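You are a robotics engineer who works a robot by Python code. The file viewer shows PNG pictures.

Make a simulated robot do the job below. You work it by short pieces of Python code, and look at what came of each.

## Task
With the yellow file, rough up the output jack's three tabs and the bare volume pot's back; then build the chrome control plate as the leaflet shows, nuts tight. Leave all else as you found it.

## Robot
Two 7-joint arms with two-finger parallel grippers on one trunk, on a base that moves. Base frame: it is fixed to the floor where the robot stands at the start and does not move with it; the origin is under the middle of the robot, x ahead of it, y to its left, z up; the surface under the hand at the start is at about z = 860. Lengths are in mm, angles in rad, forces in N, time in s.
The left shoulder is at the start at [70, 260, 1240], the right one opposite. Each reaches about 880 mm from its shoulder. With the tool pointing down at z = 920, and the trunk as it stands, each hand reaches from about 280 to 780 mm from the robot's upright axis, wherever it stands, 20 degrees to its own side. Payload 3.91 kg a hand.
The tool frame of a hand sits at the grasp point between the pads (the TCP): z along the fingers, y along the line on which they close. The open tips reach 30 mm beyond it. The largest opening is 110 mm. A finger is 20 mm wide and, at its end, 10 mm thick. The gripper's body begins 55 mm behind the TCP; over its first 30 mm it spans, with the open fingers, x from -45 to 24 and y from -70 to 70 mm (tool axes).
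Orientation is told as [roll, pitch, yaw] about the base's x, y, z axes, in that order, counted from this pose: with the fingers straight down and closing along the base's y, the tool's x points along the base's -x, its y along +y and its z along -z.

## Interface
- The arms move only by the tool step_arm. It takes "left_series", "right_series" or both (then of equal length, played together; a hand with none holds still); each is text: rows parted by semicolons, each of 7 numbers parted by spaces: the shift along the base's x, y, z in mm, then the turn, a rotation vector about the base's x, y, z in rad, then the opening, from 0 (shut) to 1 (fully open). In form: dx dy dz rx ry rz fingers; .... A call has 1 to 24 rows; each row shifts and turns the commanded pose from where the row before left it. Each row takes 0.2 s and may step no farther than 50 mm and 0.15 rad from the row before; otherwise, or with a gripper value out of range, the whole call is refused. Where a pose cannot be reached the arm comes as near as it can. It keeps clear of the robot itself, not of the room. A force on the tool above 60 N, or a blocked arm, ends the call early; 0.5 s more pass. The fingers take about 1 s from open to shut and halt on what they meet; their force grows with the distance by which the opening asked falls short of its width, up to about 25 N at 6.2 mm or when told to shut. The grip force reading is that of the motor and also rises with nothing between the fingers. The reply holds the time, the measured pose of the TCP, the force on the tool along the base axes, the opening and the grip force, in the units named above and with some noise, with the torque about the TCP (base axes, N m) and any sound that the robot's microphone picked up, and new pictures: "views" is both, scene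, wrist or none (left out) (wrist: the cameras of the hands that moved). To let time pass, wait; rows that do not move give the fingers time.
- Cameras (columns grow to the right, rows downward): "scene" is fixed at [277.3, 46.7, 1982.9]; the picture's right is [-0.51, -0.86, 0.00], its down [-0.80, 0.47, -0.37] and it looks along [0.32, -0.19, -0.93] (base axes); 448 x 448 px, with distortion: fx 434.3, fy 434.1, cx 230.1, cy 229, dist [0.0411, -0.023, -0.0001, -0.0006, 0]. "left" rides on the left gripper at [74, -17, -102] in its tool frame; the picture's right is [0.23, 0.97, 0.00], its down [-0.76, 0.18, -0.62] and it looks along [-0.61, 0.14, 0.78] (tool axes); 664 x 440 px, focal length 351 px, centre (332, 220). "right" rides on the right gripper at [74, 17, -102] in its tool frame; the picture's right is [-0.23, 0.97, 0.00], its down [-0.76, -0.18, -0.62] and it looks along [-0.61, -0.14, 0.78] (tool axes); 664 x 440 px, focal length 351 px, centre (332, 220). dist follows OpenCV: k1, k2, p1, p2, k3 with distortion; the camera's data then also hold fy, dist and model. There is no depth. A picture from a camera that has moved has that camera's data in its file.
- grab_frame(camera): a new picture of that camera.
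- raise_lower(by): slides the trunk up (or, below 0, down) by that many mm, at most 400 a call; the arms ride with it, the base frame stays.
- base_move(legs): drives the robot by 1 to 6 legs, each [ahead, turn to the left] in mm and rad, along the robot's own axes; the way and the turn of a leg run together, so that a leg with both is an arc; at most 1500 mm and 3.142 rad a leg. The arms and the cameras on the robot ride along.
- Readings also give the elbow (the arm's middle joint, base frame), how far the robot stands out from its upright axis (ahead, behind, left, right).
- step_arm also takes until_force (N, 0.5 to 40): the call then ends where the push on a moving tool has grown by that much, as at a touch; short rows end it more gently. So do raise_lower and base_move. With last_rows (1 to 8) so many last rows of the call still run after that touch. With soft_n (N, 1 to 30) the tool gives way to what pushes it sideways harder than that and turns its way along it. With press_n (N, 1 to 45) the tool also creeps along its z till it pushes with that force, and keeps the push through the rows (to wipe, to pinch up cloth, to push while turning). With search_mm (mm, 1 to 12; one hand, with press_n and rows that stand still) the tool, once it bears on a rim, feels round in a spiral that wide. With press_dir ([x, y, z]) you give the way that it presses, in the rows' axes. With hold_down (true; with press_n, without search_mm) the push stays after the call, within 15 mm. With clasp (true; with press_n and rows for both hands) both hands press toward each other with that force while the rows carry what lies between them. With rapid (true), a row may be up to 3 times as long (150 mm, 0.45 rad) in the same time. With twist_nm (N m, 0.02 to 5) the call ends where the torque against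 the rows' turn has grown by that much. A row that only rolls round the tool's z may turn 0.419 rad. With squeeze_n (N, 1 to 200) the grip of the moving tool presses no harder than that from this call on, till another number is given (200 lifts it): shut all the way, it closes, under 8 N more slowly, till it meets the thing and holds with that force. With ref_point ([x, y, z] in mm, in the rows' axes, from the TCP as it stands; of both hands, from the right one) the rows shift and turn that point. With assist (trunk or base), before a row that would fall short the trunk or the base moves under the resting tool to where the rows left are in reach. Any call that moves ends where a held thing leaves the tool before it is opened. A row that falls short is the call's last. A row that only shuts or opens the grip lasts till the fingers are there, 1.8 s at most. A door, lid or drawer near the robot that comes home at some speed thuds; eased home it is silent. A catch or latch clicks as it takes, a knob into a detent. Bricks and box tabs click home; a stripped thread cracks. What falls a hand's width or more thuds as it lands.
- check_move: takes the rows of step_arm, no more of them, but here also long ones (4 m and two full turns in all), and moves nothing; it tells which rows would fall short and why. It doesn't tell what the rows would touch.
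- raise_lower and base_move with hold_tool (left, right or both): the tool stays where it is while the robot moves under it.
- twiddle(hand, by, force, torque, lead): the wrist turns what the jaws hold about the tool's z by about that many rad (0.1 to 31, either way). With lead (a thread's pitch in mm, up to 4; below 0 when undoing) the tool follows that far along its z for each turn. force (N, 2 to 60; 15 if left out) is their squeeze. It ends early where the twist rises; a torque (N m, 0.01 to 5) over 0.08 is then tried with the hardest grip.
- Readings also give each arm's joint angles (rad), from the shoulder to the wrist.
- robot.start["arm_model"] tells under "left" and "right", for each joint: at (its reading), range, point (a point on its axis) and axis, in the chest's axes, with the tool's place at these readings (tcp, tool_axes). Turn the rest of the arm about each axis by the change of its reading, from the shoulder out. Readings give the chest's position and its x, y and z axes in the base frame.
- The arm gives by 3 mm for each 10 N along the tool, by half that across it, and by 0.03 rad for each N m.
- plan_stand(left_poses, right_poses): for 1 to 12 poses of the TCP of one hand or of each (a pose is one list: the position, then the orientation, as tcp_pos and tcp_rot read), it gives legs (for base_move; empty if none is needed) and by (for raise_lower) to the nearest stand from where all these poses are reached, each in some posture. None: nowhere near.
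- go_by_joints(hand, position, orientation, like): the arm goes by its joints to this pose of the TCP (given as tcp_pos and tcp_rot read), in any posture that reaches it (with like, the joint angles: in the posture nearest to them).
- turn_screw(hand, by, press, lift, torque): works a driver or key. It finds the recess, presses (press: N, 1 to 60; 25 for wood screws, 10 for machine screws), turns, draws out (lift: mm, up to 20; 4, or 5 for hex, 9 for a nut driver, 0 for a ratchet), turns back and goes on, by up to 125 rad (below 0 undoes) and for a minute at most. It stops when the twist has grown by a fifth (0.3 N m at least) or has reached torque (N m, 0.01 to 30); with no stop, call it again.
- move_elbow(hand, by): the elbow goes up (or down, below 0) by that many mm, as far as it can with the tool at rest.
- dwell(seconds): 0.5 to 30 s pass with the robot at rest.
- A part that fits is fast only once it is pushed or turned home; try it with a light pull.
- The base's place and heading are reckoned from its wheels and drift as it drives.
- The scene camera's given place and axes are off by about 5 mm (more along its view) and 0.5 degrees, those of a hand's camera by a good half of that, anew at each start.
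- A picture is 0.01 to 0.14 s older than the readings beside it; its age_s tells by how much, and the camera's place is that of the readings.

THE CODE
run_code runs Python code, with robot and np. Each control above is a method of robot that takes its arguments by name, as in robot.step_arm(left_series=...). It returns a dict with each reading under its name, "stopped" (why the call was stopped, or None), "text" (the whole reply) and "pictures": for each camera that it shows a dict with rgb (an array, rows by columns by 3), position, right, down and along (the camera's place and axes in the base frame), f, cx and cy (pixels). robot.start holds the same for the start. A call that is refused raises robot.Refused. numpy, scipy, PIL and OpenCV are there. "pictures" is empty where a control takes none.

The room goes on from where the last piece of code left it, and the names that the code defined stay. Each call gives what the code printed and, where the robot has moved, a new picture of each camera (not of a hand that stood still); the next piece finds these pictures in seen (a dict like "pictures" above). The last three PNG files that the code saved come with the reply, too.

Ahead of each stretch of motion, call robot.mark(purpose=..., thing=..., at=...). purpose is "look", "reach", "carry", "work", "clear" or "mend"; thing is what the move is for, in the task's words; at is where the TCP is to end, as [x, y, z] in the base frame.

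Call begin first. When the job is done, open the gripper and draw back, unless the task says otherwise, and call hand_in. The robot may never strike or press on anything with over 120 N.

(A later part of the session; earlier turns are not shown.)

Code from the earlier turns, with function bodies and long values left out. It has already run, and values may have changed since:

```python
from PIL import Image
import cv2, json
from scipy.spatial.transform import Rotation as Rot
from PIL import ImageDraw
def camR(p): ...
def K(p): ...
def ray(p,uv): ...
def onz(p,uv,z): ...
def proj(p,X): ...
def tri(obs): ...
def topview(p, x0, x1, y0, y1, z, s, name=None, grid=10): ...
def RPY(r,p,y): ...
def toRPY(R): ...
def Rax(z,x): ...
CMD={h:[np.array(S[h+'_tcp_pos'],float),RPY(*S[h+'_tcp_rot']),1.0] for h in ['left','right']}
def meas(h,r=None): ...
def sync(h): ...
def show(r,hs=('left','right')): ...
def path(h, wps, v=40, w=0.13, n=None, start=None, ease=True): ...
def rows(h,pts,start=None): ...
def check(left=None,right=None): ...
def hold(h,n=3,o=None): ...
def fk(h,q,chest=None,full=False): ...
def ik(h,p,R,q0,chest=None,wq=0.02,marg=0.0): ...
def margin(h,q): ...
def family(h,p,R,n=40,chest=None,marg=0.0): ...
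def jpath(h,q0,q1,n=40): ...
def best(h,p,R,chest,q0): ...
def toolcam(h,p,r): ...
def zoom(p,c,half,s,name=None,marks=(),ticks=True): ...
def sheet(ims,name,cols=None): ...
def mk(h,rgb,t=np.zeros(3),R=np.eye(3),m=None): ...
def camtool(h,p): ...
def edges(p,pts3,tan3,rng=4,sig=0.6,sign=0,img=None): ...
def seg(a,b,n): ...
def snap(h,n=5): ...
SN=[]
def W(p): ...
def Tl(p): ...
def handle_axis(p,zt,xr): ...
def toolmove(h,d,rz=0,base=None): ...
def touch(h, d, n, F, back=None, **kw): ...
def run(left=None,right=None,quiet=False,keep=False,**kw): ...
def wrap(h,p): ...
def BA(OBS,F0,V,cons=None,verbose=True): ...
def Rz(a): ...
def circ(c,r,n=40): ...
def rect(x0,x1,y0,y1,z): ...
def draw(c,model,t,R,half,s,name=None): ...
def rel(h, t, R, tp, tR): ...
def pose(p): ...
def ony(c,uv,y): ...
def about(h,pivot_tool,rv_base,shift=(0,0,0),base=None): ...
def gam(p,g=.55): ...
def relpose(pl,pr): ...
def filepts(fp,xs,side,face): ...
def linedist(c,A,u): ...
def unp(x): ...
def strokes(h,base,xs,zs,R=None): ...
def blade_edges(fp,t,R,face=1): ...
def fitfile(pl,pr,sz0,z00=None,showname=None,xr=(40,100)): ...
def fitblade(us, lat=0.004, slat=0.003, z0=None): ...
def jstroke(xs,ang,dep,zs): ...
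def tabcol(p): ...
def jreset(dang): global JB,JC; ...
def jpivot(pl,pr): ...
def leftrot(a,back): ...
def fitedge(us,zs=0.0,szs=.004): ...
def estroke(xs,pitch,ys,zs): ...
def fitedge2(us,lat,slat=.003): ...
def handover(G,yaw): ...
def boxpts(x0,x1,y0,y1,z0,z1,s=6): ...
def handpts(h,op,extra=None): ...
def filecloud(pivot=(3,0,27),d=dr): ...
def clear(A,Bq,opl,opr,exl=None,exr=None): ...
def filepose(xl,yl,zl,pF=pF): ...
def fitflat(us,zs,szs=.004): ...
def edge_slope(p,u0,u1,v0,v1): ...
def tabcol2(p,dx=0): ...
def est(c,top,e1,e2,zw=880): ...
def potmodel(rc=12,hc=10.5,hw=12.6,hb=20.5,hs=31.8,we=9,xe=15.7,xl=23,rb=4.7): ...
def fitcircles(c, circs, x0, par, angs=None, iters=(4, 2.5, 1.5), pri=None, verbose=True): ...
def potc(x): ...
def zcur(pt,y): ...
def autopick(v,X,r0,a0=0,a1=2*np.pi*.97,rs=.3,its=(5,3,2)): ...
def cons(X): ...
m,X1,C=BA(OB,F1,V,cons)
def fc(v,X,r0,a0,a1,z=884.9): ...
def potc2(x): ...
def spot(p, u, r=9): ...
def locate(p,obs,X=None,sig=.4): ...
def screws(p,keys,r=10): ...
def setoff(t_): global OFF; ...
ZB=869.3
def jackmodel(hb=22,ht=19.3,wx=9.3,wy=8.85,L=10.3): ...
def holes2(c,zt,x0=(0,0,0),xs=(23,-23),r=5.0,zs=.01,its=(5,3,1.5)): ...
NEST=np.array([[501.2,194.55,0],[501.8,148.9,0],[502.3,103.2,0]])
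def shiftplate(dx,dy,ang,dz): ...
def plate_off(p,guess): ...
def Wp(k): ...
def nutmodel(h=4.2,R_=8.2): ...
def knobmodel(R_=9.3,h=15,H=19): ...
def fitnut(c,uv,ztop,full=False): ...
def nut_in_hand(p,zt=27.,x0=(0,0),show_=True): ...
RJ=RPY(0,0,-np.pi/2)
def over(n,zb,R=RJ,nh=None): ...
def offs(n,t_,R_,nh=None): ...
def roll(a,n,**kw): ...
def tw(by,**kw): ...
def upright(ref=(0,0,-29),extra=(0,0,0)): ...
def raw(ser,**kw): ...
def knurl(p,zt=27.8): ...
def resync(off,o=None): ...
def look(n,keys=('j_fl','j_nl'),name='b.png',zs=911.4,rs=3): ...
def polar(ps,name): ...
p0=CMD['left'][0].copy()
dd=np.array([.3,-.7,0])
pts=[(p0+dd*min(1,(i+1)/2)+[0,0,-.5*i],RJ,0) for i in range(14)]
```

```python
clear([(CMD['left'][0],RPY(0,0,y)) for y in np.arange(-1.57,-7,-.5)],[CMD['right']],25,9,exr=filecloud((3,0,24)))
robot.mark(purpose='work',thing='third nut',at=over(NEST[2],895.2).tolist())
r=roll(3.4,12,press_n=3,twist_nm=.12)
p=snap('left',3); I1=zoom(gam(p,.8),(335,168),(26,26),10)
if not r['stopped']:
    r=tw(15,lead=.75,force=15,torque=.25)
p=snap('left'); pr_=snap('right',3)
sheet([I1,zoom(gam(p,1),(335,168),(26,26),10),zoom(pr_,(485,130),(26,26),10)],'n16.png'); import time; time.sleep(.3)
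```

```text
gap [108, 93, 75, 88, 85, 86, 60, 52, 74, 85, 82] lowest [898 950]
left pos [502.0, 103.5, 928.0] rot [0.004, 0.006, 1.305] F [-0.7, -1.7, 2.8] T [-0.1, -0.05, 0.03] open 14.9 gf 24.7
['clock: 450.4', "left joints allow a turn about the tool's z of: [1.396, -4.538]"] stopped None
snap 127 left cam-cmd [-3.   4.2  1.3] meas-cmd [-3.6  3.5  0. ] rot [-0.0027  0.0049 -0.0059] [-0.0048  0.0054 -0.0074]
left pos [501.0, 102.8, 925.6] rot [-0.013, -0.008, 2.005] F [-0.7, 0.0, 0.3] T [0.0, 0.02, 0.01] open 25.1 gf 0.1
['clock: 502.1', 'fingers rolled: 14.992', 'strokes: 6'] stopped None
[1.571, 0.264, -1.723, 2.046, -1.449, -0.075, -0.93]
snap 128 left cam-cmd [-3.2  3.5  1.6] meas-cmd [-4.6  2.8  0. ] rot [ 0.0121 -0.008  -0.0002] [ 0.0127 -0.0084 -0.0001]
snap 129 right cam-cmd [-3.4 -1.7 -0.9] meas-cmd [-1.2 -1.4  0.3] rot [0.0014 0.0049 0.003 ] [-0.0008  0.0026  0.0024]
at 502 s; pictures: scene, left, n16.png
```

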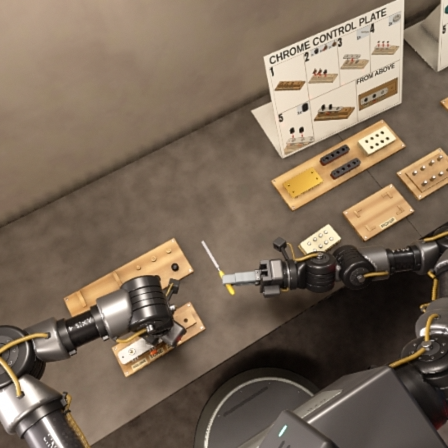

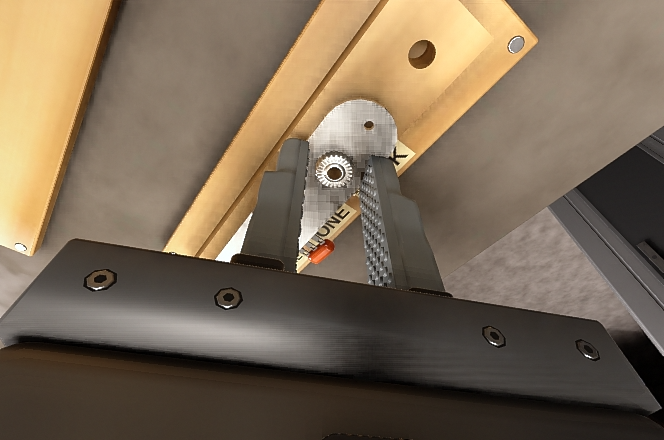

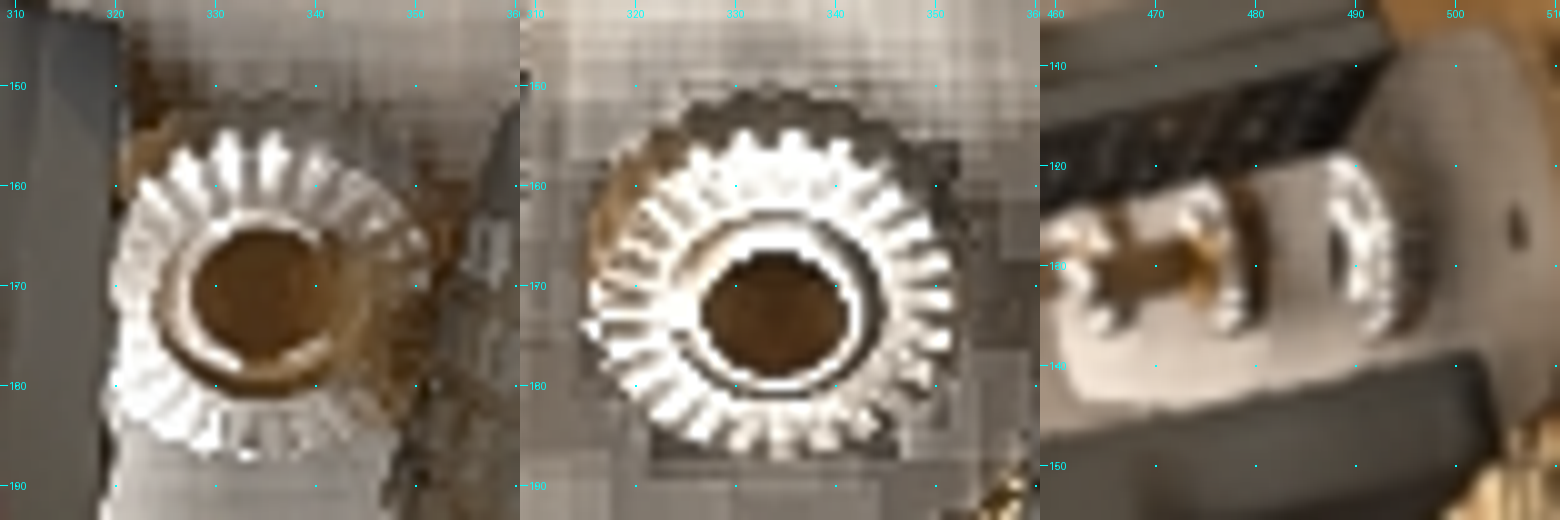

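```python
pm,Rm=meas('left'); rv=Rot.from_matrix(RPY(0,0,toRPY(Rm)[2])@Rm.T).as_rotvec()*.8; ref=np.array([0,0,-29.]); d=ref-Rot.from_rotvec(rv).apply(ref)+[.3,0,.2]
r=raw('%.3f %.3f %.3f %.5f %.5f 0 0.228'%(*d,rv[0],rv[1]))
r=tw(14,lead=.6,force=15,torque=.25)
p=snap('left'); pr_=snap('right',3)
sheet([zoom(gam(p,1.1),(335,168),(26,26),12),zoom(pr_,(485,130),(26,26),12)],'n17.png'); time.sleep(.3)
```

```text
left pos [501.5, 102.7, 926.6] rot [-0.002, -0.001, 2.006] F [0.4, 0.4, -0.5] T [-0.01, 0.0, 0.01] open 24.9 gf 0.2
['clock: 502.8', "left joints allow a turn about the tool's z of: [2.094, -3.84]"] stopped None
left pos [501.0, 103.7, 926.9] rot [0.005, 0.004, 1.378] F [0.4, 0.2, -0.7] T [0.0, -0.02, -0.01] open 67.6 gf 0.0
['clock: 560.6', 'fingers rolled: 8.325', 'strokes: 6', 'stopped: it turns too hard, or the strokes slip, at about 0.14 N m'] stopped it turns too hard, or the strokes slip, at about 0.14 N m
[1.765, 0.241, -1.951, 2.073, -1.183, 0.014, -1.536]
snap 130 left cam-cmd [-2.3  4.4  1.8] meas-cmd [-4.6  3.7  0. ] rot [-0.0035  0.007  -0.0006] [-0.003   0.0057 -0.    ]
snap 131 right cam-cmd [-3.3 -1.6 -0.9] meas-cmd [-1.1 -1.4  0.3] rot [0.0014 0.005  0.0031] [-0.0008  0.0026  0.0024]
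at 561 s; pictures: scene, left, n17.png
```

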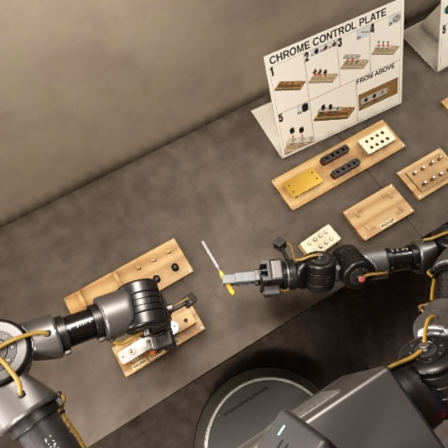

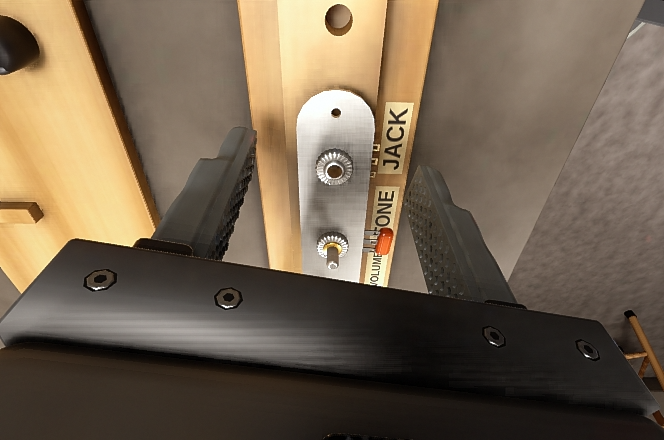

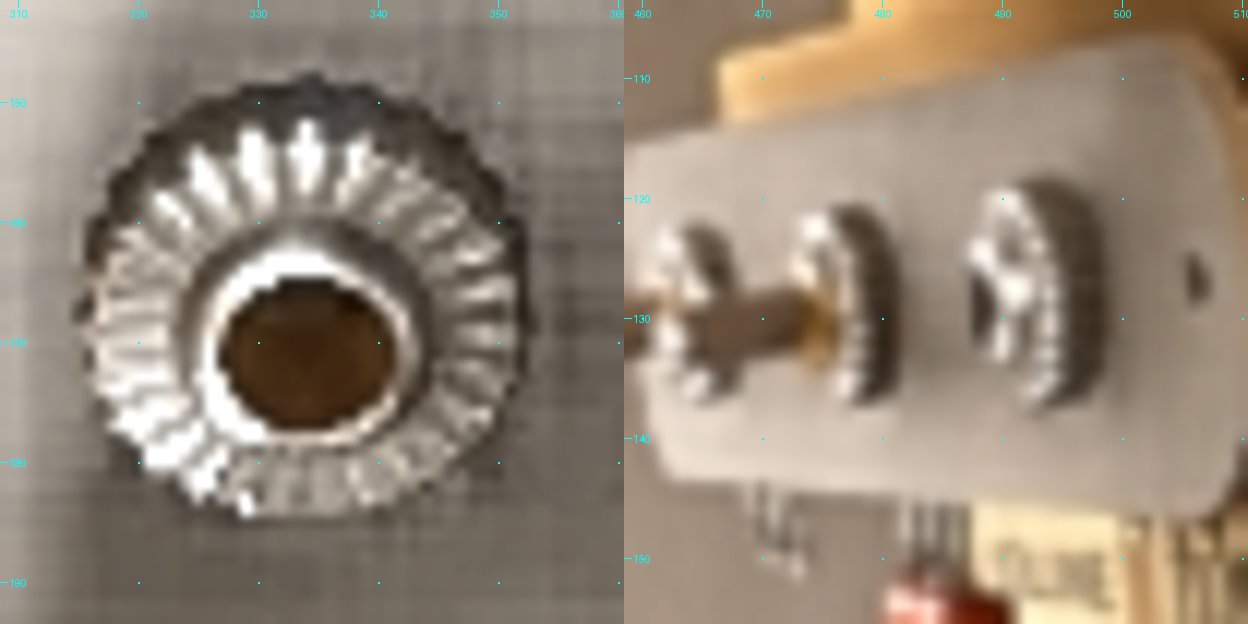

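```python
pa=SN[130]; o=.222
r=raw('0.3 0 0 0 0 0 0.4; 0 0 0 0 0 0 0.222; '+'; '.join(['0 0 -0.4 0 0 0 %.3f'%o]*10),until_force=2.5)
p=snap('left',3); ct=Tl(p); x,_=fitcircles(ct,lambda x:[((x[0],x[1],26.4),7.8,np.pi-1.2,np.pi+1.2),((x[0],x[1],30.4),7.8,-1.2,.8)],[0,0],[2,2],iters=(4,2.5,1.5))
zoom(p,(335,168),(26,26),12,'n18.png',marks=[proj(ct,circ((x[0],x[1],26.4),7.8)),proj(ct,circ((x[0],x[1],30.4),7.8))]); time.sleep(.3)
```

```text
left pos [501.5, 102.1, 926.6] rot [0.005, 0.004, 1.378] F [0.5, -0.2, 0.2] T [-0.02, -0.03, 0.0] open 24.7 gf 0.0
['clock: 563.7', "left joints allow a turn about the tool's z of: [1.396, -4.538]", "stopped in row 10 (left hand): the force on the tool changed by as much as was asked; the commanded pose now lies on the row's line, as far along as the tool got"] stopped stopped in row 10 (left hand): the force on the tool changed by as much as was asked; the commanded pose now lies on the row's line, as far along as the tool got
snap 132 left cam-cmd [-3.4  2.6  0.6] meas-cmd [-4.1  2.1 -0.3] rot [-0.0045  0.0069 -0.002 ] [-0.003   0.0057 -0.    ]
[-0.02 -0.57] [0.05 0.07] rms 0.32
at 564 s; pictures: scene, left, n18.png
```

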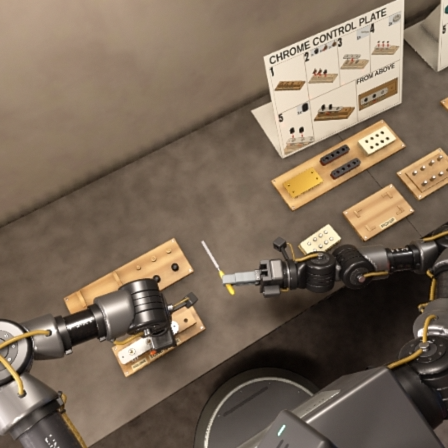

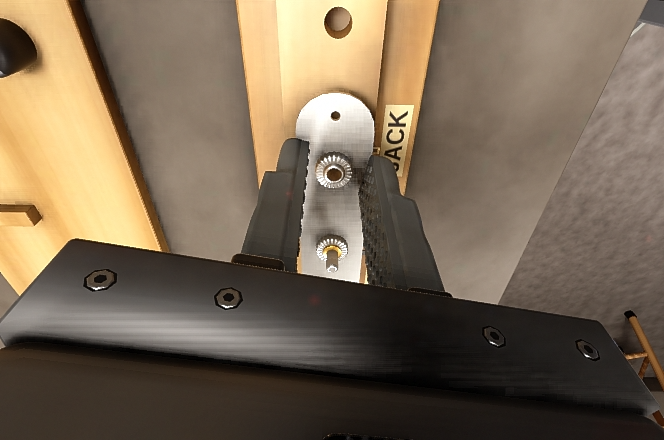

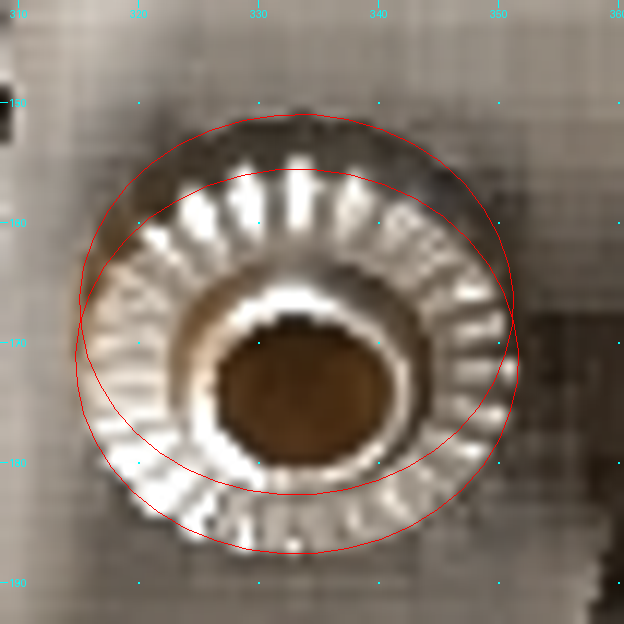

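```python
pa=SN[132]
r=raw('0.6 0 0.5 0 0 0 0.222; 0 0 0 0 0 0 0; 0 0 0 0 0 0 0',squeeze_n=200)
r=raw('; '.join(['0 0 0 0 0 -0.065 0']*8),twist_nm=.4)
pb=snap('left',3)
r=raw('; '.join(['0 0 0 0 0 -0.065 0']*2),twist_nm=.4)
pc=snap('left',3)
def polar(ps,name):
    ims=[]
    for p in ps:
        ct=Tl(p); x,_=fitcircles(ct,lambda x:[((x[0],x[1],26.8),7.8,np.pi-.6,np.pi+.6),((x[0],x[1],30.8),7.8,-.8,.6),((x[0],x[1],24.3),3.1,0,6.2)],[0,0],[2,2],iters=(3,2,1.5),verbose=False); R=p['meas'][1]; print(x.round(2))
        A=np.linspace(-np.pi,np.pi,1440); rr=np.linspace(9.5,4,110); w=np.stack([np.cos(A),np.sin(A),0*A],1)@R
        P=(rr[:,None,None]*w[None]+[x[0],x[1],26.8]).reshape(-1,3); uv=proj(ct,P).reshape(110,1440,2).astype(np.float32)
        I=Image.fromarray(cv2.remap(gam(p,1.3)['rgb'],uv[...,0],uv[...,1],cv2.INTER_CUBIC)); d=ImageDraw.Draw(I)
        for j in range(24): d.line([(j*60,0),(j*60,14)],fill=(255,0,0)); d.line([(j*60,96),(j*60,110)],fill=(255,0,0))
        ims.append(I)
    sheet(ims,name,1)
polar([pa,pb,pc],'k5.png'); time.sleep(.3)
```

```text
left pos [501.4, 101.6, 926.8] rot [0.005, 0.004, 1.378] F [0.8, 0.3, -0.3] T [0.0, 0.01, -0.01] open 14.6 gf 25.3
['clock: 564.6', "left joints allow a turn about the tool's z of: [1.396, -4.538]"] stopped None
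left pos [502.3, 104.8, 926.6] rot [0.005, 0.005, 0.86] F [0.2, 2.3, 0.8] T [0.05, -0.03, 0.15] open 14.6 gf 24.7
['clock: 566.6', "left joints allow a turn about the tool's z of: [0.873, -5.061]"] stopped None
snap 133 left cam-cmd [-4.1  3.7 -0.5] meas-cmd [-3.3  4.8 -0.3] rot [-0.0039  0.0073 -0.5162] [-0.0023  0.0068 -0.518 ]
left pos [502.3, 104.5, 926.6] rot [0.006, 0.004, 0.731] F [-0.1, -0.5, 0.6] T [-0.02, 0.0, 0.11] open 15.0 gf 25.0
['clock: 567.3', "left joints allow a turn about the tool's z of: [0.873, -5.236]"] stopped None
snap 134 left cam-cmd [-1.6  3.8  1.2] meas-cmd [-3.3  4.5 -0.3] rot [-0.0008  0.0076 -0.6472] [-0.0005  0.0073 -0.647 ]
[-0.11 -0.44]
[1.55 0.03]
[1.27 0.02]
at 567 s; pictures: scene, left, k5.png
```

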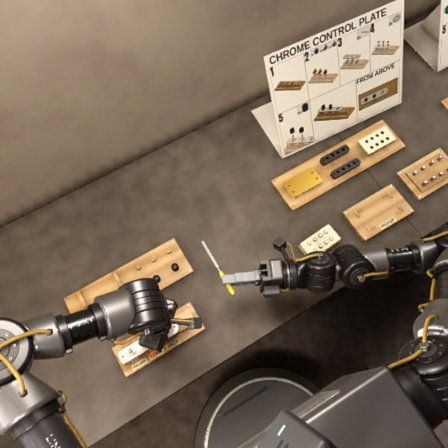

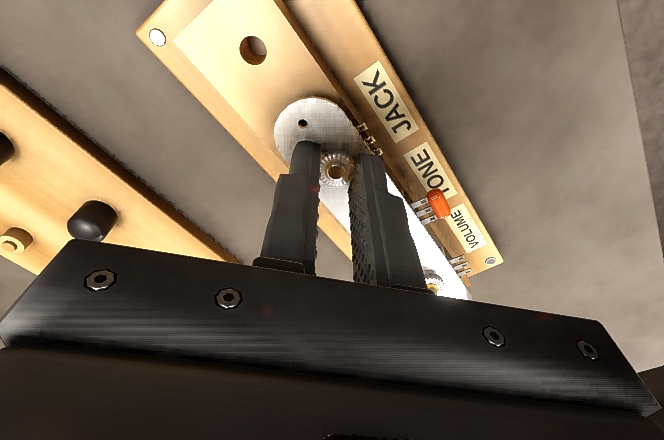

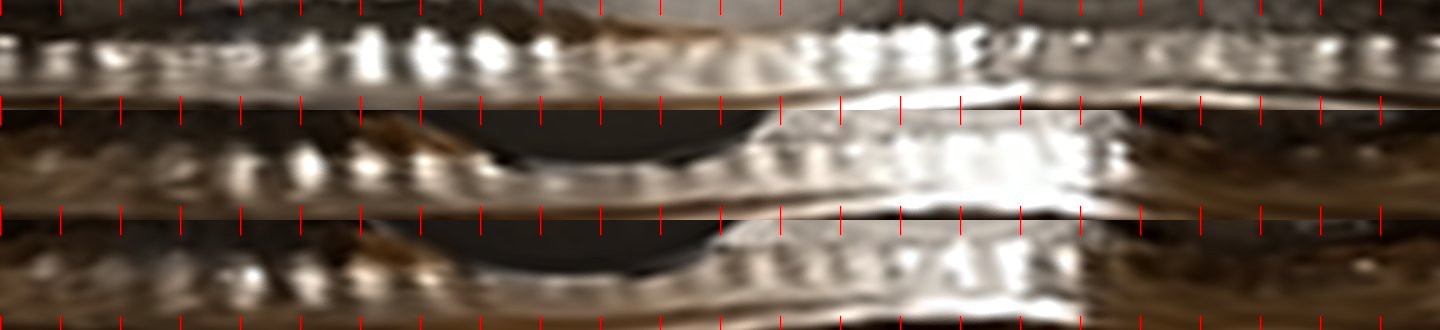

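```python
ims=[]
for k,K in ((119,(637.5,63)),(120,(637.5,63)),(125,(637.5,63)),(87,(637.5,63)),(102,(641.5,7)),(105,(637.5,63))):
    c=Wp(k); X=np.array([*K,ZB]); L=[proj(c,circ(X,9.3)),proj(c,circ(X+[0,0,13],9.3)),proj(c,circ(X+[0,0,18],5))]
    ims.append(zoom(gam(c,.55),proj(c,X+[0,0,9]),(42,42),6,marks=L))
sheet(ims,'k6.png',3)
```

```text
Traceback (most recent call last):
  File "code139", line 3, in <module>
    c=Wp(k); X=np.array([*K,ZB]); L=[proj(c,circ(X,9.3)),proj(c,circ(X+[0,0,13],9.3)),proj(c,circ(X+[0,0,18],5))]
                                     ~~~~^^^^^^^^^^^^^^^
  File "code3", line 17, in proj
    uv,_=cv2.projectPoints(c,np.zeros(3),np.zeros(3),K(p),np.array(p.get('dist',np.zeros(5)),float))
                                                     ~^^^
TypeError: 'tuple' object is not callable
at 567 s; pictures: none, as the robot has not moved
```

```python
import linecache
src=linecache.getlines('code3'); i=[j for j,l in enumerate(src) if l.startswith('def K(') or l.startswith('K=')]; print(src[i[0]:i[0]+2] if i else 'none')
def K(p): return np.array([[p['f'],0,p['cx']],[0,p.get('fy',p['f']),p['cy']],[0,0,1]],float)
ims=[]
for k,kn in ((119,(637.5,63)),(120,(637.5,63)),(125,(637.5,63)),(87,(637.5,63)),(102,(641.5,7)),(105,(637.5,63))):
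    c=Wp(k); X=np.array([*kn,ZB]); L_=[proj(c,circ(X,9.3)),proj(c,circ(X+[0,0,13],9.3)),proj(c,circ(X+[0,0,18],5))]
    ims.append(zoom(gam(c,.55),proj(c,X+[0,0,9]),(42,42),6,marks=L_))
sheet(ims,'k6.png',3)
```

```text
["def K(p): return np.array([[p['f'],0,p['cx']],[0,p.get('fy',p['f']),p['cy']],[0,0,1.]])\n", 'def ray(p,uv):\n']
at 567 s; pictures: k6.png
```

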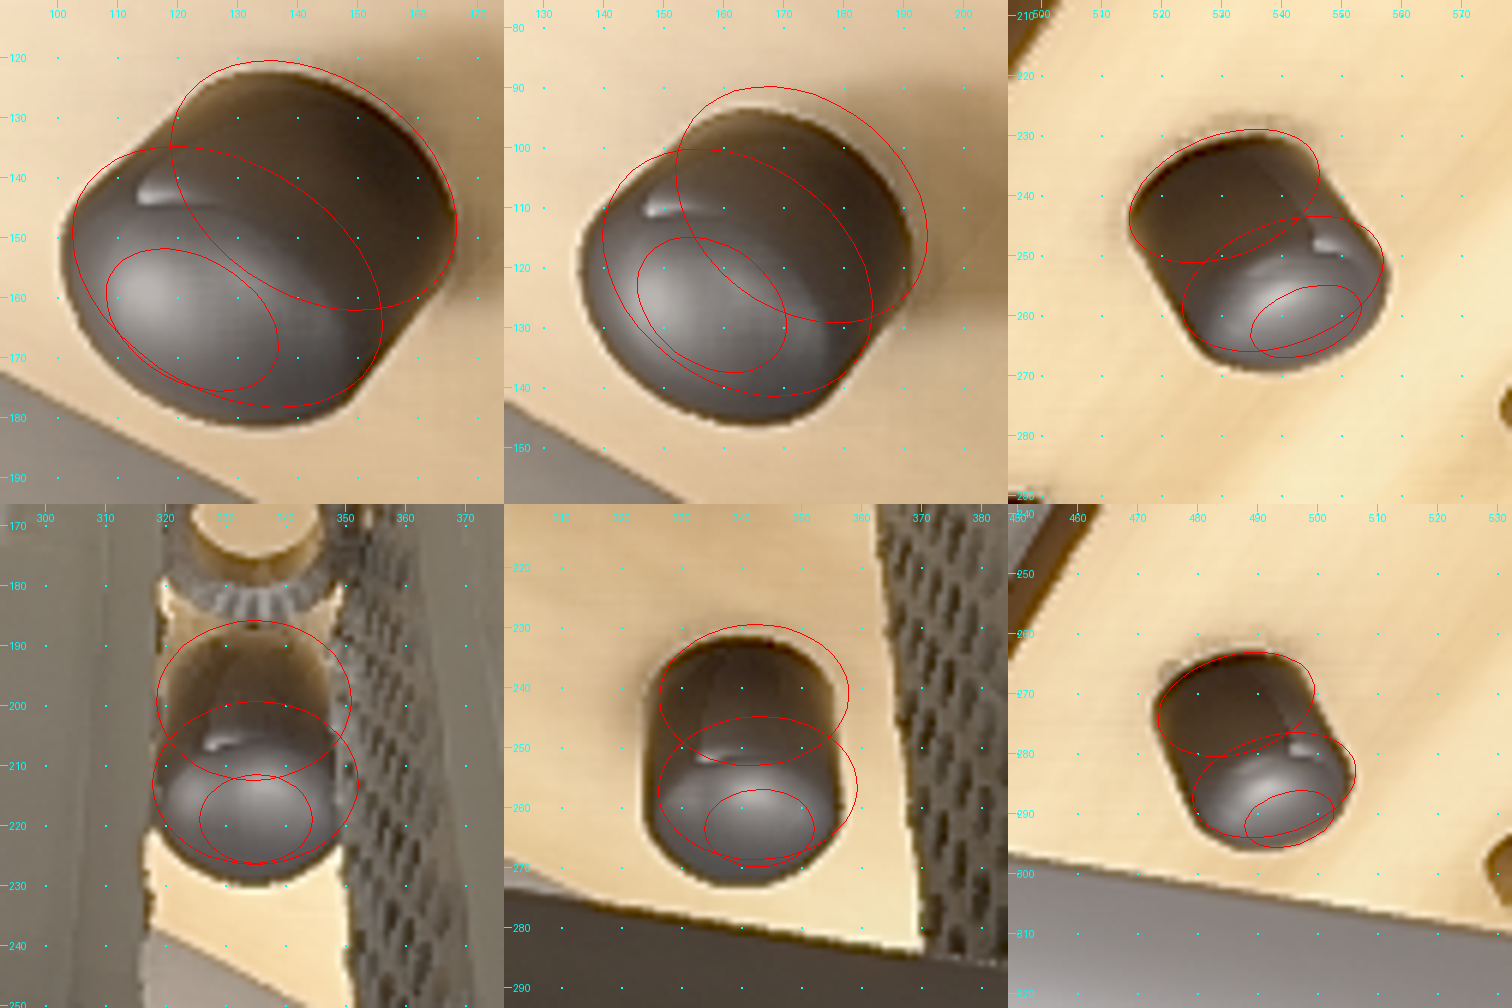

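```python
def fitknob(c,X,z0=ZB,R_=None,H=None,verbose=True):
    v=c['position']-np.array([X[0],X[1],z0]); a=np.arctan2(v[1],v[0])
    f=lambda x:[((x[0],x[1],z0),x[2],a-1.3,a+1.3),((x[0],x[1],z0+x[3]),x[2],a+1.75,a+2*np.pi-1.75)]
    return fitcircles(c,f,[X[0],X[1],R_ or 9.1,H or 15],[3,3,.05 if R_ else .5,.1 if H else 2],iters=(5,3,2,1.5),verbose=verbose)[0]
for k,kn in ((119,(637.5,63)),(120,(636.5,63)),(125,(637.5,63)),(102,(640,7)),(105,(637.5,63))): fitknob(Wp(k),kn)
resync((-4,3.5,0),0)
p0=CMD['left'][0].copy(); R0_=CMD['left'][1].copy()
RK=RPY(0,0,-np.pi); pK=np.array([637,62.8,ZB+34]); OFFB=np.array([-4,3.5,0.])
up=[(p0+[0,0,.3],R0_,.25),(p0+[0,0,1],R0_,.25)]+path('left',[(p0+[0,0,24],R0_,.26)],v=12,start=(p0+[0,0,1],R0_,.25))
pts=path('left',[((570,90,955),RPY(0,0,-4.4),.28),(pK+[-5,2,42]-OFFB,RPY(0,0,-3.25),.28),(pK+[0,0,22]-OFFB,RK,.28)],v=36,start=up[-1])
clear(pts,[CMD['right']],30,9,exr=filecloud((3,0,24)))
```

```text
[636.94  62.72   9.2   15.15] [0.12 0.04 0.09 0.26] rms 0.26
[635.14  63.15   9.37  14.58] [0.13 0.04 0.09 0.32] rms 0.14
[637.46  62.51   8.97  15.96] [0.16 0.13 0.13 0.28] rms 0.24
[639.82   7.49   9.04  15.69] [0.15 0.12 0.12 0.33] rms 0.19
[636.06  63.51   8.81  16.16] [0.18 0.19 0.16 0.33] rms 0.21
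gap [69, 59, 53, 55, 60, 61, 64, 67, 66, 66, 68, 71, 79, 81, 75, 69, 64, 63, 63, 61, 59] lowest [895 950]
at 567 s; pictures: none, as the robot has not moved
```

```python
robot.mark(purpose='clear',thing='third nut',at=(p0+[-4,3.5,24]).tolist())
r=run(left=up,quiet=True)
robot.mark(purpose='reach',thing='first knob',at=pK.tolist())
r=run(left=pts+[pts[-1]]); print(r['left_joint angles'])
p=snap('left'); k=len(SN)-1; c=Wp(k); t_,R_=pose(p); print(t_)
xk=fitknob(c,pK,R_=9.2,H=15.2); print('knob in tool',R_.T@(np.array([xk[0],xk[1],ZB])-t_))
X=np.array([xk[0],xk[1],ZB]); zoom(gam(c,.5),proj(c,X+[0,0,9]),(50,42),8,'k7.png',marks=[proj(c,circ(X,9.2)),proj(c,circ(X+[0,0,15.2],9.2))]); time.sleep(.3)
```

```text
left pos [636.4, 61.7, 926.8] rot [0.006, 0.007, -3.14] F [-0.5, -0.4, 0.2] T [0.02, 0.0, 0.02] open 30.2 gf 0.0
['clock: 573.8', "left joints allow a turn about the tool's z of: [2.967, -3.316]"] stopped None
[1.705, 0.087, -1.929, 1.419, -1.241, 0.18, -0.23]
snap 135 left cam-cmd [-4.5  3.   3.3] meas-cmd [-4.6  2.4  1.5] rot [-0.0042 -0.0042  0.0021] [-0.006  -0.007   0.0016]
[636.43300633  62.00983579 927.68081388]
[635.35  62.85   9.19  15.17] [0.05 0.05 0.03 0.1 ] rms 0.2
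knob in tool [-1.4092869  -1.13617896 58.3688039 ]
at 574 s; pictures: scene, left, k7.png
```

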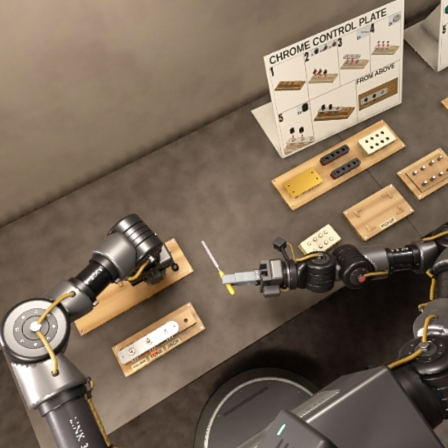

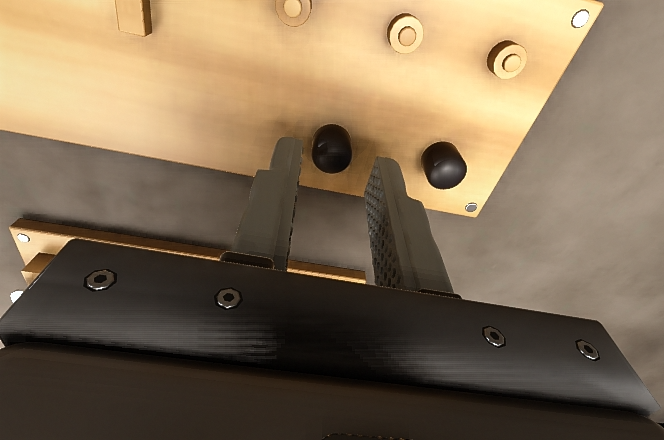

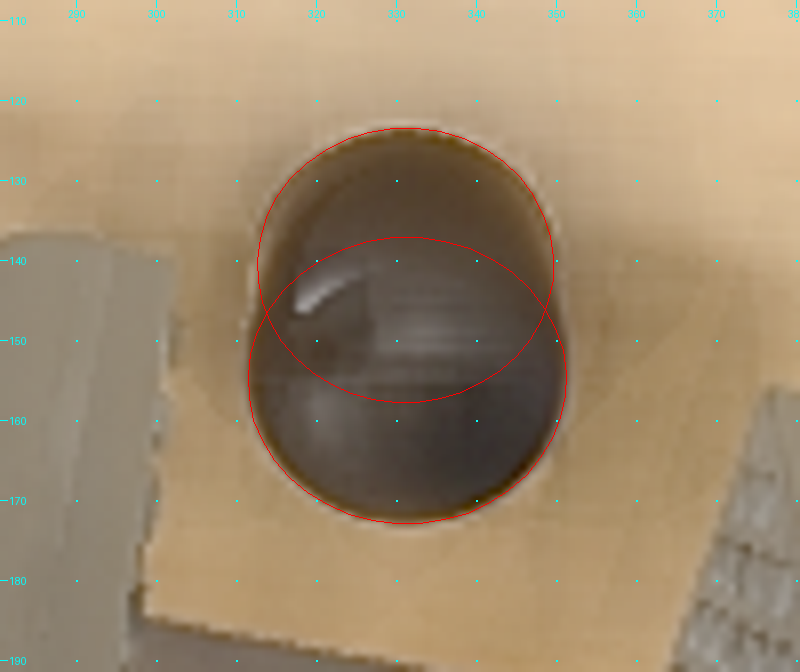

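```python
p0=CMD['left'][0].copy(); dd=np.array([-1.1,.8,0]); p1=p0+dd+[0,0,903.8-t_[2]]
pts=path('left',[(p0+dd+[0,0,-8],RK,.26),(p1,RK,.25)],v=7)
r=run(left=pts+[pts[-1]],until_force=4,keep=(0,0,1))
p=snap('left'); k=len(SN)-1; c=Wp(k); t_,R_=pose(p); print(t_)
xk=fitknob(c,xk,R_=9.2,H=15.2); kt=R_.T@(np.array([xk[0],xk[1],ZB])-t_); print('knob in tool',kt)
X=np.array([xk[0],xk[1],ZB]); zoom(gam(c,.5),proj(c,X+[0,0,9]),(50,42),8,'k8.png',marks=[proj(c,circ(X,9.2)),proj(c,circ(X+[0,0,15.2],9.2))]); time.sleep(.3)
```

```text
left pos [635.2, 62.0, 899.7] rot [0.006, 0.005, -3.14] F [1.3, -0.4, -0.2] T [-0.01, -0.01, 0.01] open 27.9 gf 0.2
['clock: 575.3', "left joints allow a turn about the tool's z of: [2.967, -3.316]"] stopped None
snap 136 left cam-cmd [-2.8  3.   0. ] meas-cmd [-4.7  1.9 -1.7] rot [-0.0058 -0.0037  0.0006] [-0.006  -0.005   0.0016]
[636.1461348   62.53195683 900.5621578 ]
[636.87  64.22   9.12  15.15] [0.06 0.05 0.04 0.11] rms 0.32
knob in tool [ 0.59010209 -1.86913778 31.25456544]
at 575 s; pictures: scene, left, k8.png
```

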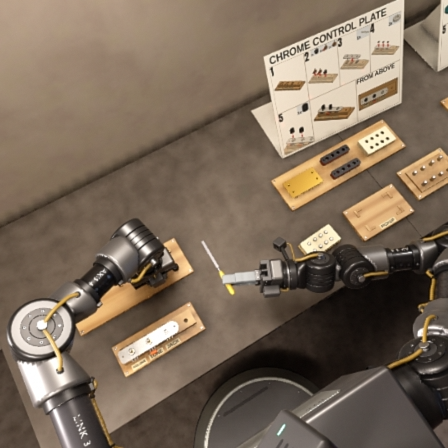

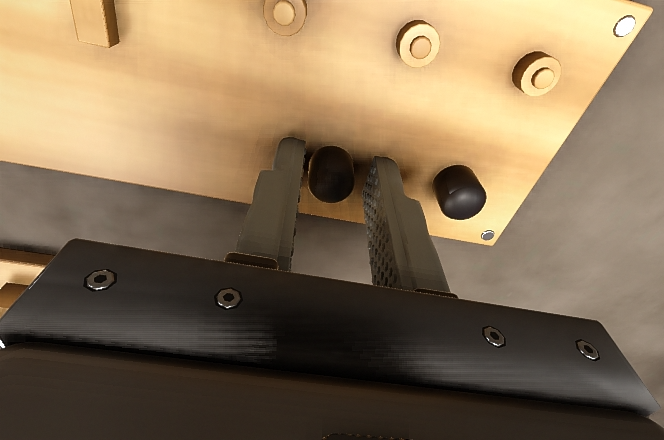

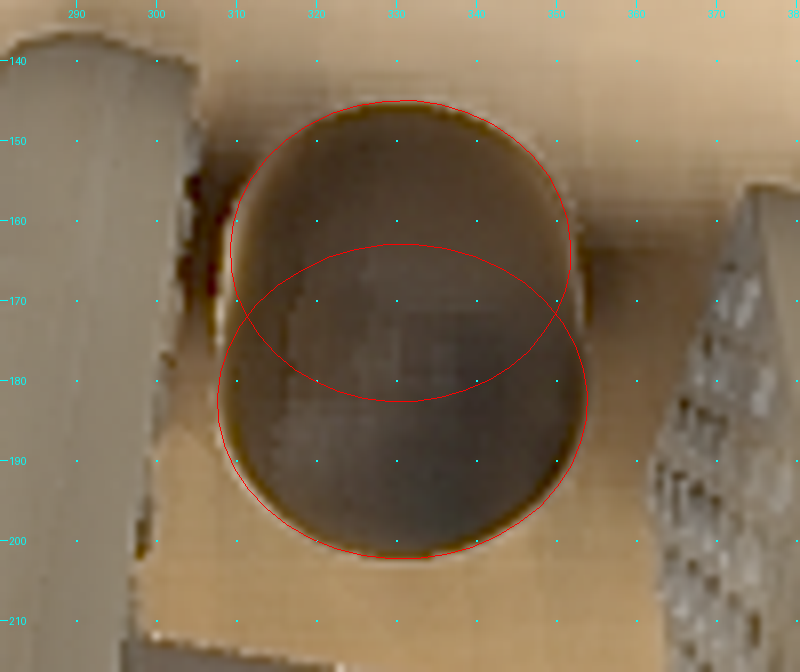

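```python
for k in (135,136):
    p=SN[k]; obs=screws(p,['s_fr','s_nr'],r=13); c,t_,R_=locate(p,obs); print(t_)
    xk=fitknob(c,(636.5,63.3),R_=9.2,H=15.2); kt=R_.T@(np.array([xk[0],xk[1],ZB])-t_); print('knob in tool',kt)
```

```text
locate [ 0.7636  3.4752  3.7761 -0.0005  0.0014  0.002 ] [-0.2 -0.8 -0.   1.2]
[637.19664693  65.48505364 931.45696307]
[634.21  65.82   9.43  15.25] [0.06 0.05 0.04 0.12] rms 0.23
knob in tool [-3.2481996  -0.6929161  62.14110583]
locate [-0.0985 -0.7068 -0.0492 -0.0001  0.0012  0.0016] [-0.2 -0.1  0.4  0.2]
[636.04759581  61.82511815 900.51293285]
[636.77  63.52   9.11  15.15] [0.06 0.05 0.04 0.11] rms 0.33
knob in tool [ 0.63138477 -1.87791228 31.20440049]
at 575 s; pictures: none, as the robot has not moved
```

```python
p0=CMD['left'][0]+[.4,1.7,1.2]
r=run(left=[(p0,RK,.24),(p0,RK,.1),(p0,RK,0.0),(p0,RK,0.0)],squeeze_n=200)
assert 15<r['left_opening']<20
p=snap('left',4); obs=screws(p,['s_fr','s_nr'],r=13); c,t_,R_=locate(p,obs); zk=t_[2]-ZB; print('bottom at z_t',zk)
robot.mark(purpose='carry',thing='first knob',at=[501.2,194.5,935])
r=run(left=path('left',[(p0+[0,0,10],RK,0),(p0+[-6,6,32],RK,0)],v=12))
def knob_in_hand(p,zb):
    ct=Tl(p); a=np.arctan2(-17,74)
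    f=lambda x:[((x[0],x[1],x[2]),9.15,-.9,.9),((x[0],x[1],x[2]-15.2),9.15,np.pi-1.,np.pi+.6)]
    x,E=fitcircles(ct,f,[0,0,zb],[2,2,.5],iters=(4,2.5,1.5))
    I=zoom(gam(p,.6),(335,172),(45,42),9,marks=[proj(ct,circ(x,9.15)),proj(ct,circ(x-[0,0,15.2],9.15))]); return x,I
p=snap('left',4); KH,I=knob_in_hand(p,zk); I.save('k9.png'); time.sleep(.3)
```

```text
left pos [634.8, 62.6, 901.6] rot [0.006, 0.005, -3.14] F [0.0, 0.5, -0.4] T [-0.02, -0.02, -0.01] open 18.2 gf 23.8
['clock: 576.4', "left joints allow a turn about the tool's z of: [2.967, -3.316]"] stopped None
snap 137 left cam-cmd [-4.5  3.  -0.4] meas-cmd [-5.5  0.8 -1. ] rot [-0.0036 -0.0032  0.0024] [-0.006  -0.005   0.0016]
locate [ 1.0004 -0.1286 -0.6342  0.0002  0.0009  0.0018] [-0.2 -0.1  0.3  0.1]
bottom at z_t 31.978008744045837
left pos [629.6, 70.1, 935.1] rot [0.006, 0.005, -3.14] F [0.5, 0.2, -0.4] T [0.0, -0.01, -0.02] open 18.2 gf 24.6
['clock: 577.8', "left joints allow a turn about the tool's z of: [3.142, -3.142]"] stopped None
snap 138 left cam-cmd [-4.1  2.6  1.1] meas-cmd [-4.7  2.3  0.5] rot [-0.0054 -0.0034  0.004 ] [-0.006  -0.005   0.0016]
[-0.35  0.22 33.4 ] [0.31 0.15 0.5 ] rms 0.5
at 578 s; pictures: scene, left, k9.png
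```

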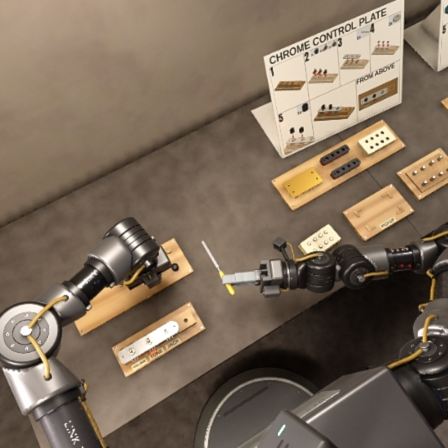

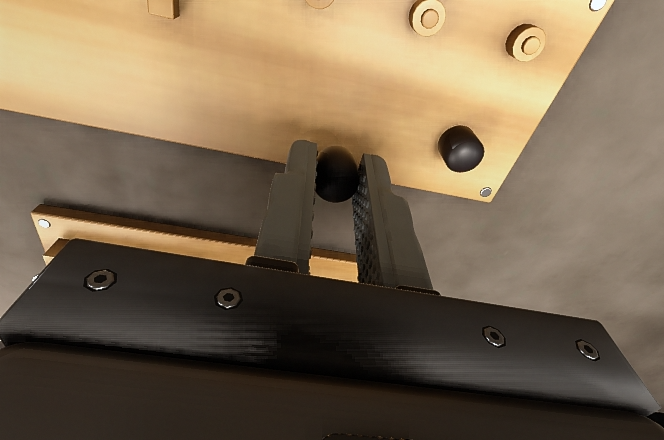

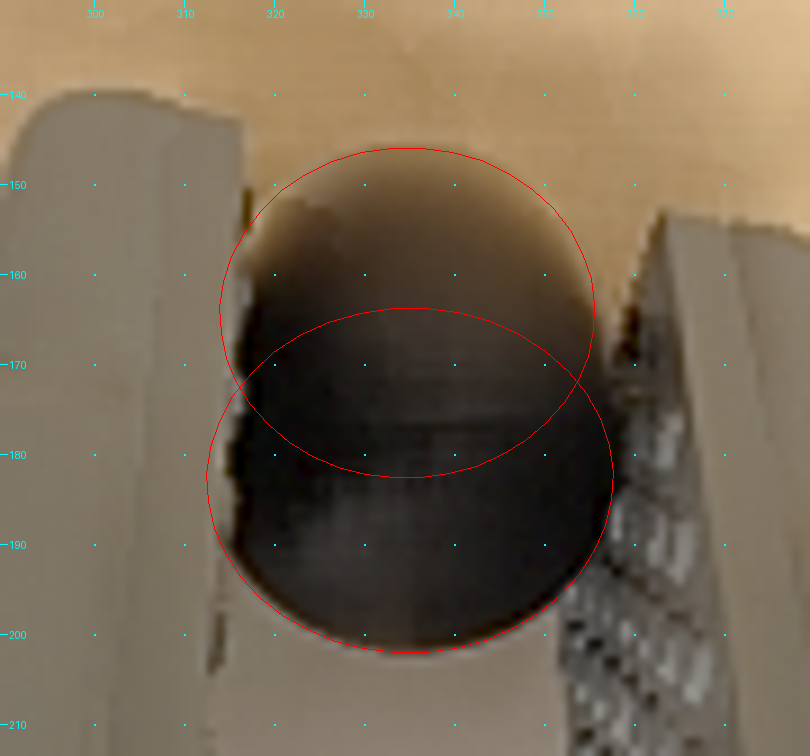

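```python
NH=np.array([.1,.2,32.4]); OFFJ=np.array([-4.6,2.6,.8]); tg=over(NEST[0],915.5,RK)
pts=path('left',[((570,128,960),RK,0),(tg+[2,-1,13]-OFFJ,RK,0),(tg-OFFJ,RK,0)],v=35)
r=run(left=pts+[pts[-1]])
def look2(n,name,keys=('j_fl','j_nl','j_nr','j_fr')):
    p=snap('left'); c=Wp(len(SN)-1); ok=[]
    for k in keys:
        u=proj(c,X1[k])
        if 12<u[0]<652 and 12<u[1]<215+(u[0]-100)*.1 and not(240<u[0]<440 and u[1]>125): ok.append(k)
    if ok: obs=screws(p,ok,r=11); c,t_,R_=locate(p,obs)
    else: t_,R_=pose(p)
    d,b=offs(n,t_,R_); print(ok,'to go',d.round(2),'bottom',b.round(2))
    I=zoom(gam(p,.8),(335,160),(45,45),9,marks=[proj(c,circ((n[0],n[1],895.2),7.8)),proj(c,circ((n[0],n[1],899.2),7.8)),proj(c,circ((n[0],n[1],900.8),4.7))])
    I2=zoom(gam(snap('right',3),.7),(460,130),(45,45),9)
    sheet([I,I2],name); time.sleep(.3); return d,b,t_,R_
d,b,t_,R_=look2(NEST[0],'k10.png')
```

```text
left pos [500.2, 194.2, 948.3] rot [0.006, 0.005, -3.14] F [-0.3, 0.5, -0.2] T [0.0, -0.02, 0.0] open 18.2 gf 23.9
['clock: 580.1', "left joints allow a turn about the tool's z of: [2.967, -2.793]"] stopped None
snap 139 left cam-cmd [-4.9  3.2  2.2] meas-cmd [-5.5  2.   1.2] rot [-0.0046 -0.003   0.0037] [-0.006  -0.005   0.0016]
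locate [ 0.3363  0.1857  0.0822 -0.      0.0004  0.0007] [-0.1 -0.   0.4 -0.  -0.3  0.1]
['j_fl', 'j_nr', 'j_fr'] to go [ 0.16 -0.04  0.  ] bottom [501.04 194.59 916.46]
snap 140 right cam-cmd [-3.4 -1.7 -0.8] meas-cmd [-2.7 -1.4  1. ] rot [0.0015 0.0048 0.0031] [-0.0008  0.0026  0.0024]
at 580 s; pictures: scene, left, k10.png
```

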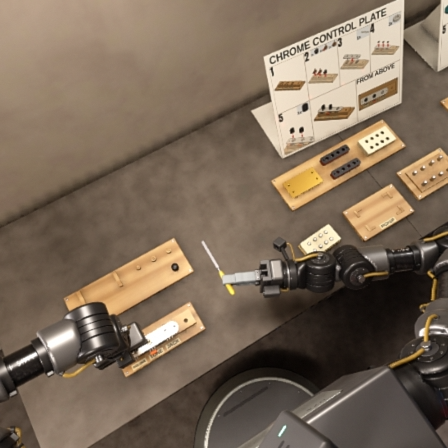

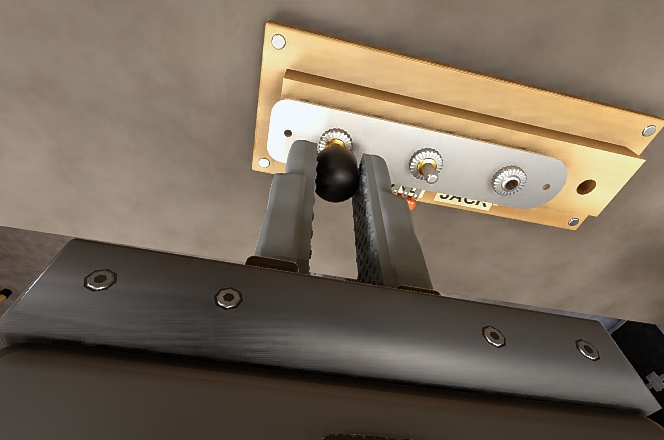

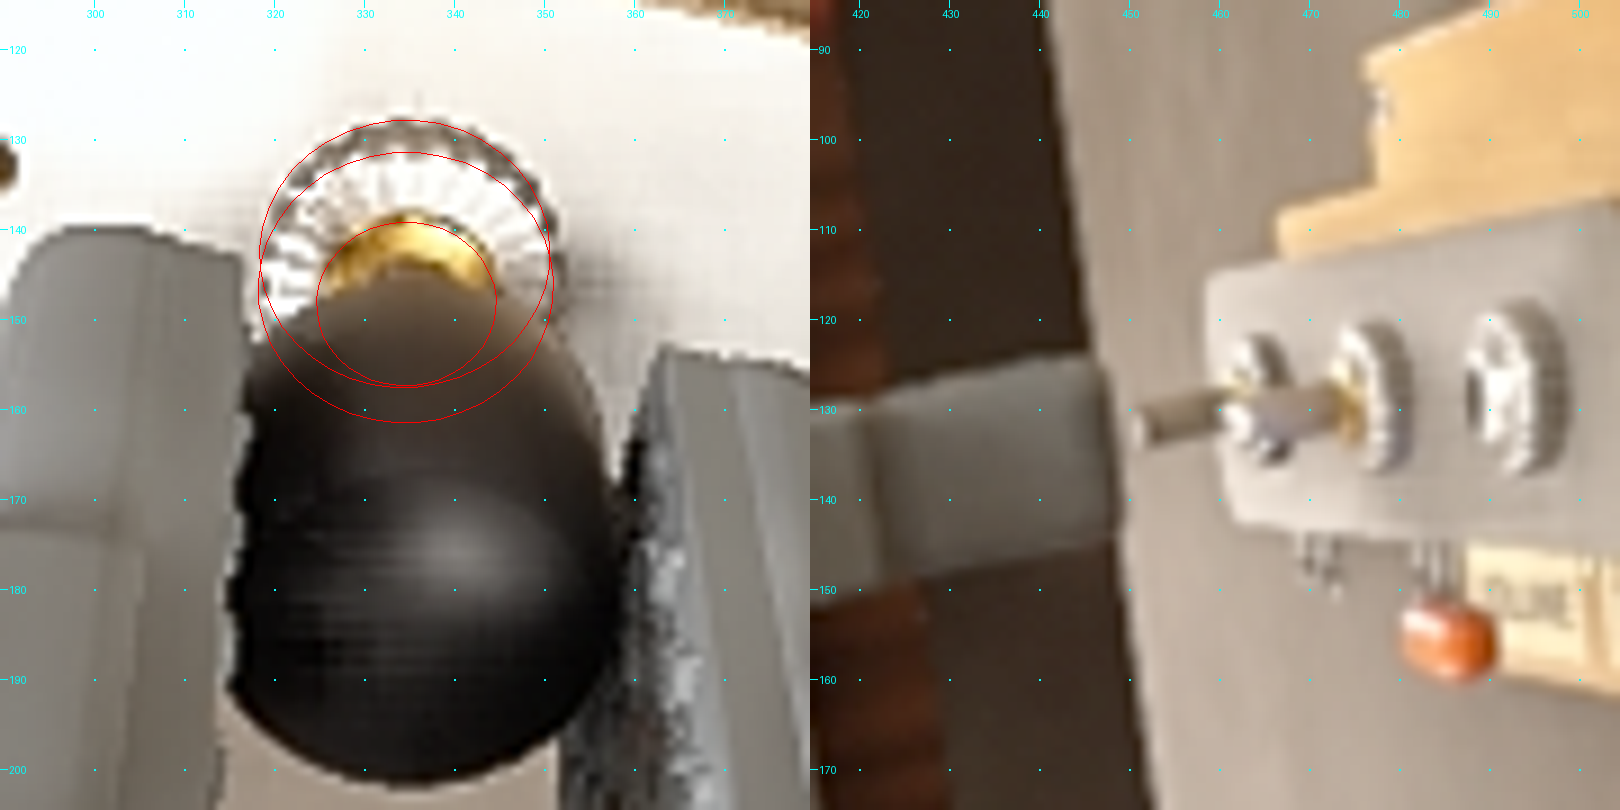

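```python
p0=CMD['left'][0].copy(); dd=np.array([.2,-.3,0])
pts=[(p0+dd+[0,0,-.7*(i+1)],RK,0) for i in range(20)]
r=run(left=pts,until_force=3,keep=(0,0,1))
d,b,t_,R_=look2(NEST[0],'k11.png')
```

```text
left pos [501.7, 194.0, 943.8] rot [0.004, 0.005, -3.14] F [0.0, -0.2, 0.4] T [-0.01, 0.05, 0.0] open 18.2 gf 24.4
['clock: 582.1', "left joints allow a turn about the tool's z of: [2.967, -2.793]", "stopped in row 7 (left hand): the force on the tool changed by as much as was asked; the commanded pose now lies on the row's line, as far along as the tool got"] stopped stopped in row 7 (left hand): the force on the tool changed by as much as was asked; the commanded pose now lies on the row's line, as far along as the tool got
snap 141 left cam-cmd [-4.1  2.5  0.6] meas-cmd [-4.2  2.2  0. ] rot [-0.0043 -0.004   0.0013] [-0.004  -0.005   0.0016]
locate [ 0.2998 -0.1957 -0.0413  0.0002 -0.0002  0.0011] [-0.   0.1  0.1 -0.1]
['j_fl', 'j_nr'] to go [-1.12  0.89  0.  ] bottom [502.32 193.66 911.65]
snap 142 right cam-cmd [-3.4 -1.5 -0.9] meas-cmd [-2.7 -1.3  1. ] rot [0.0014 0.0049 0.0031] [-0.0008  0.0026  0.0024]
at 582 s; pictures: scene, left, k11.png
```

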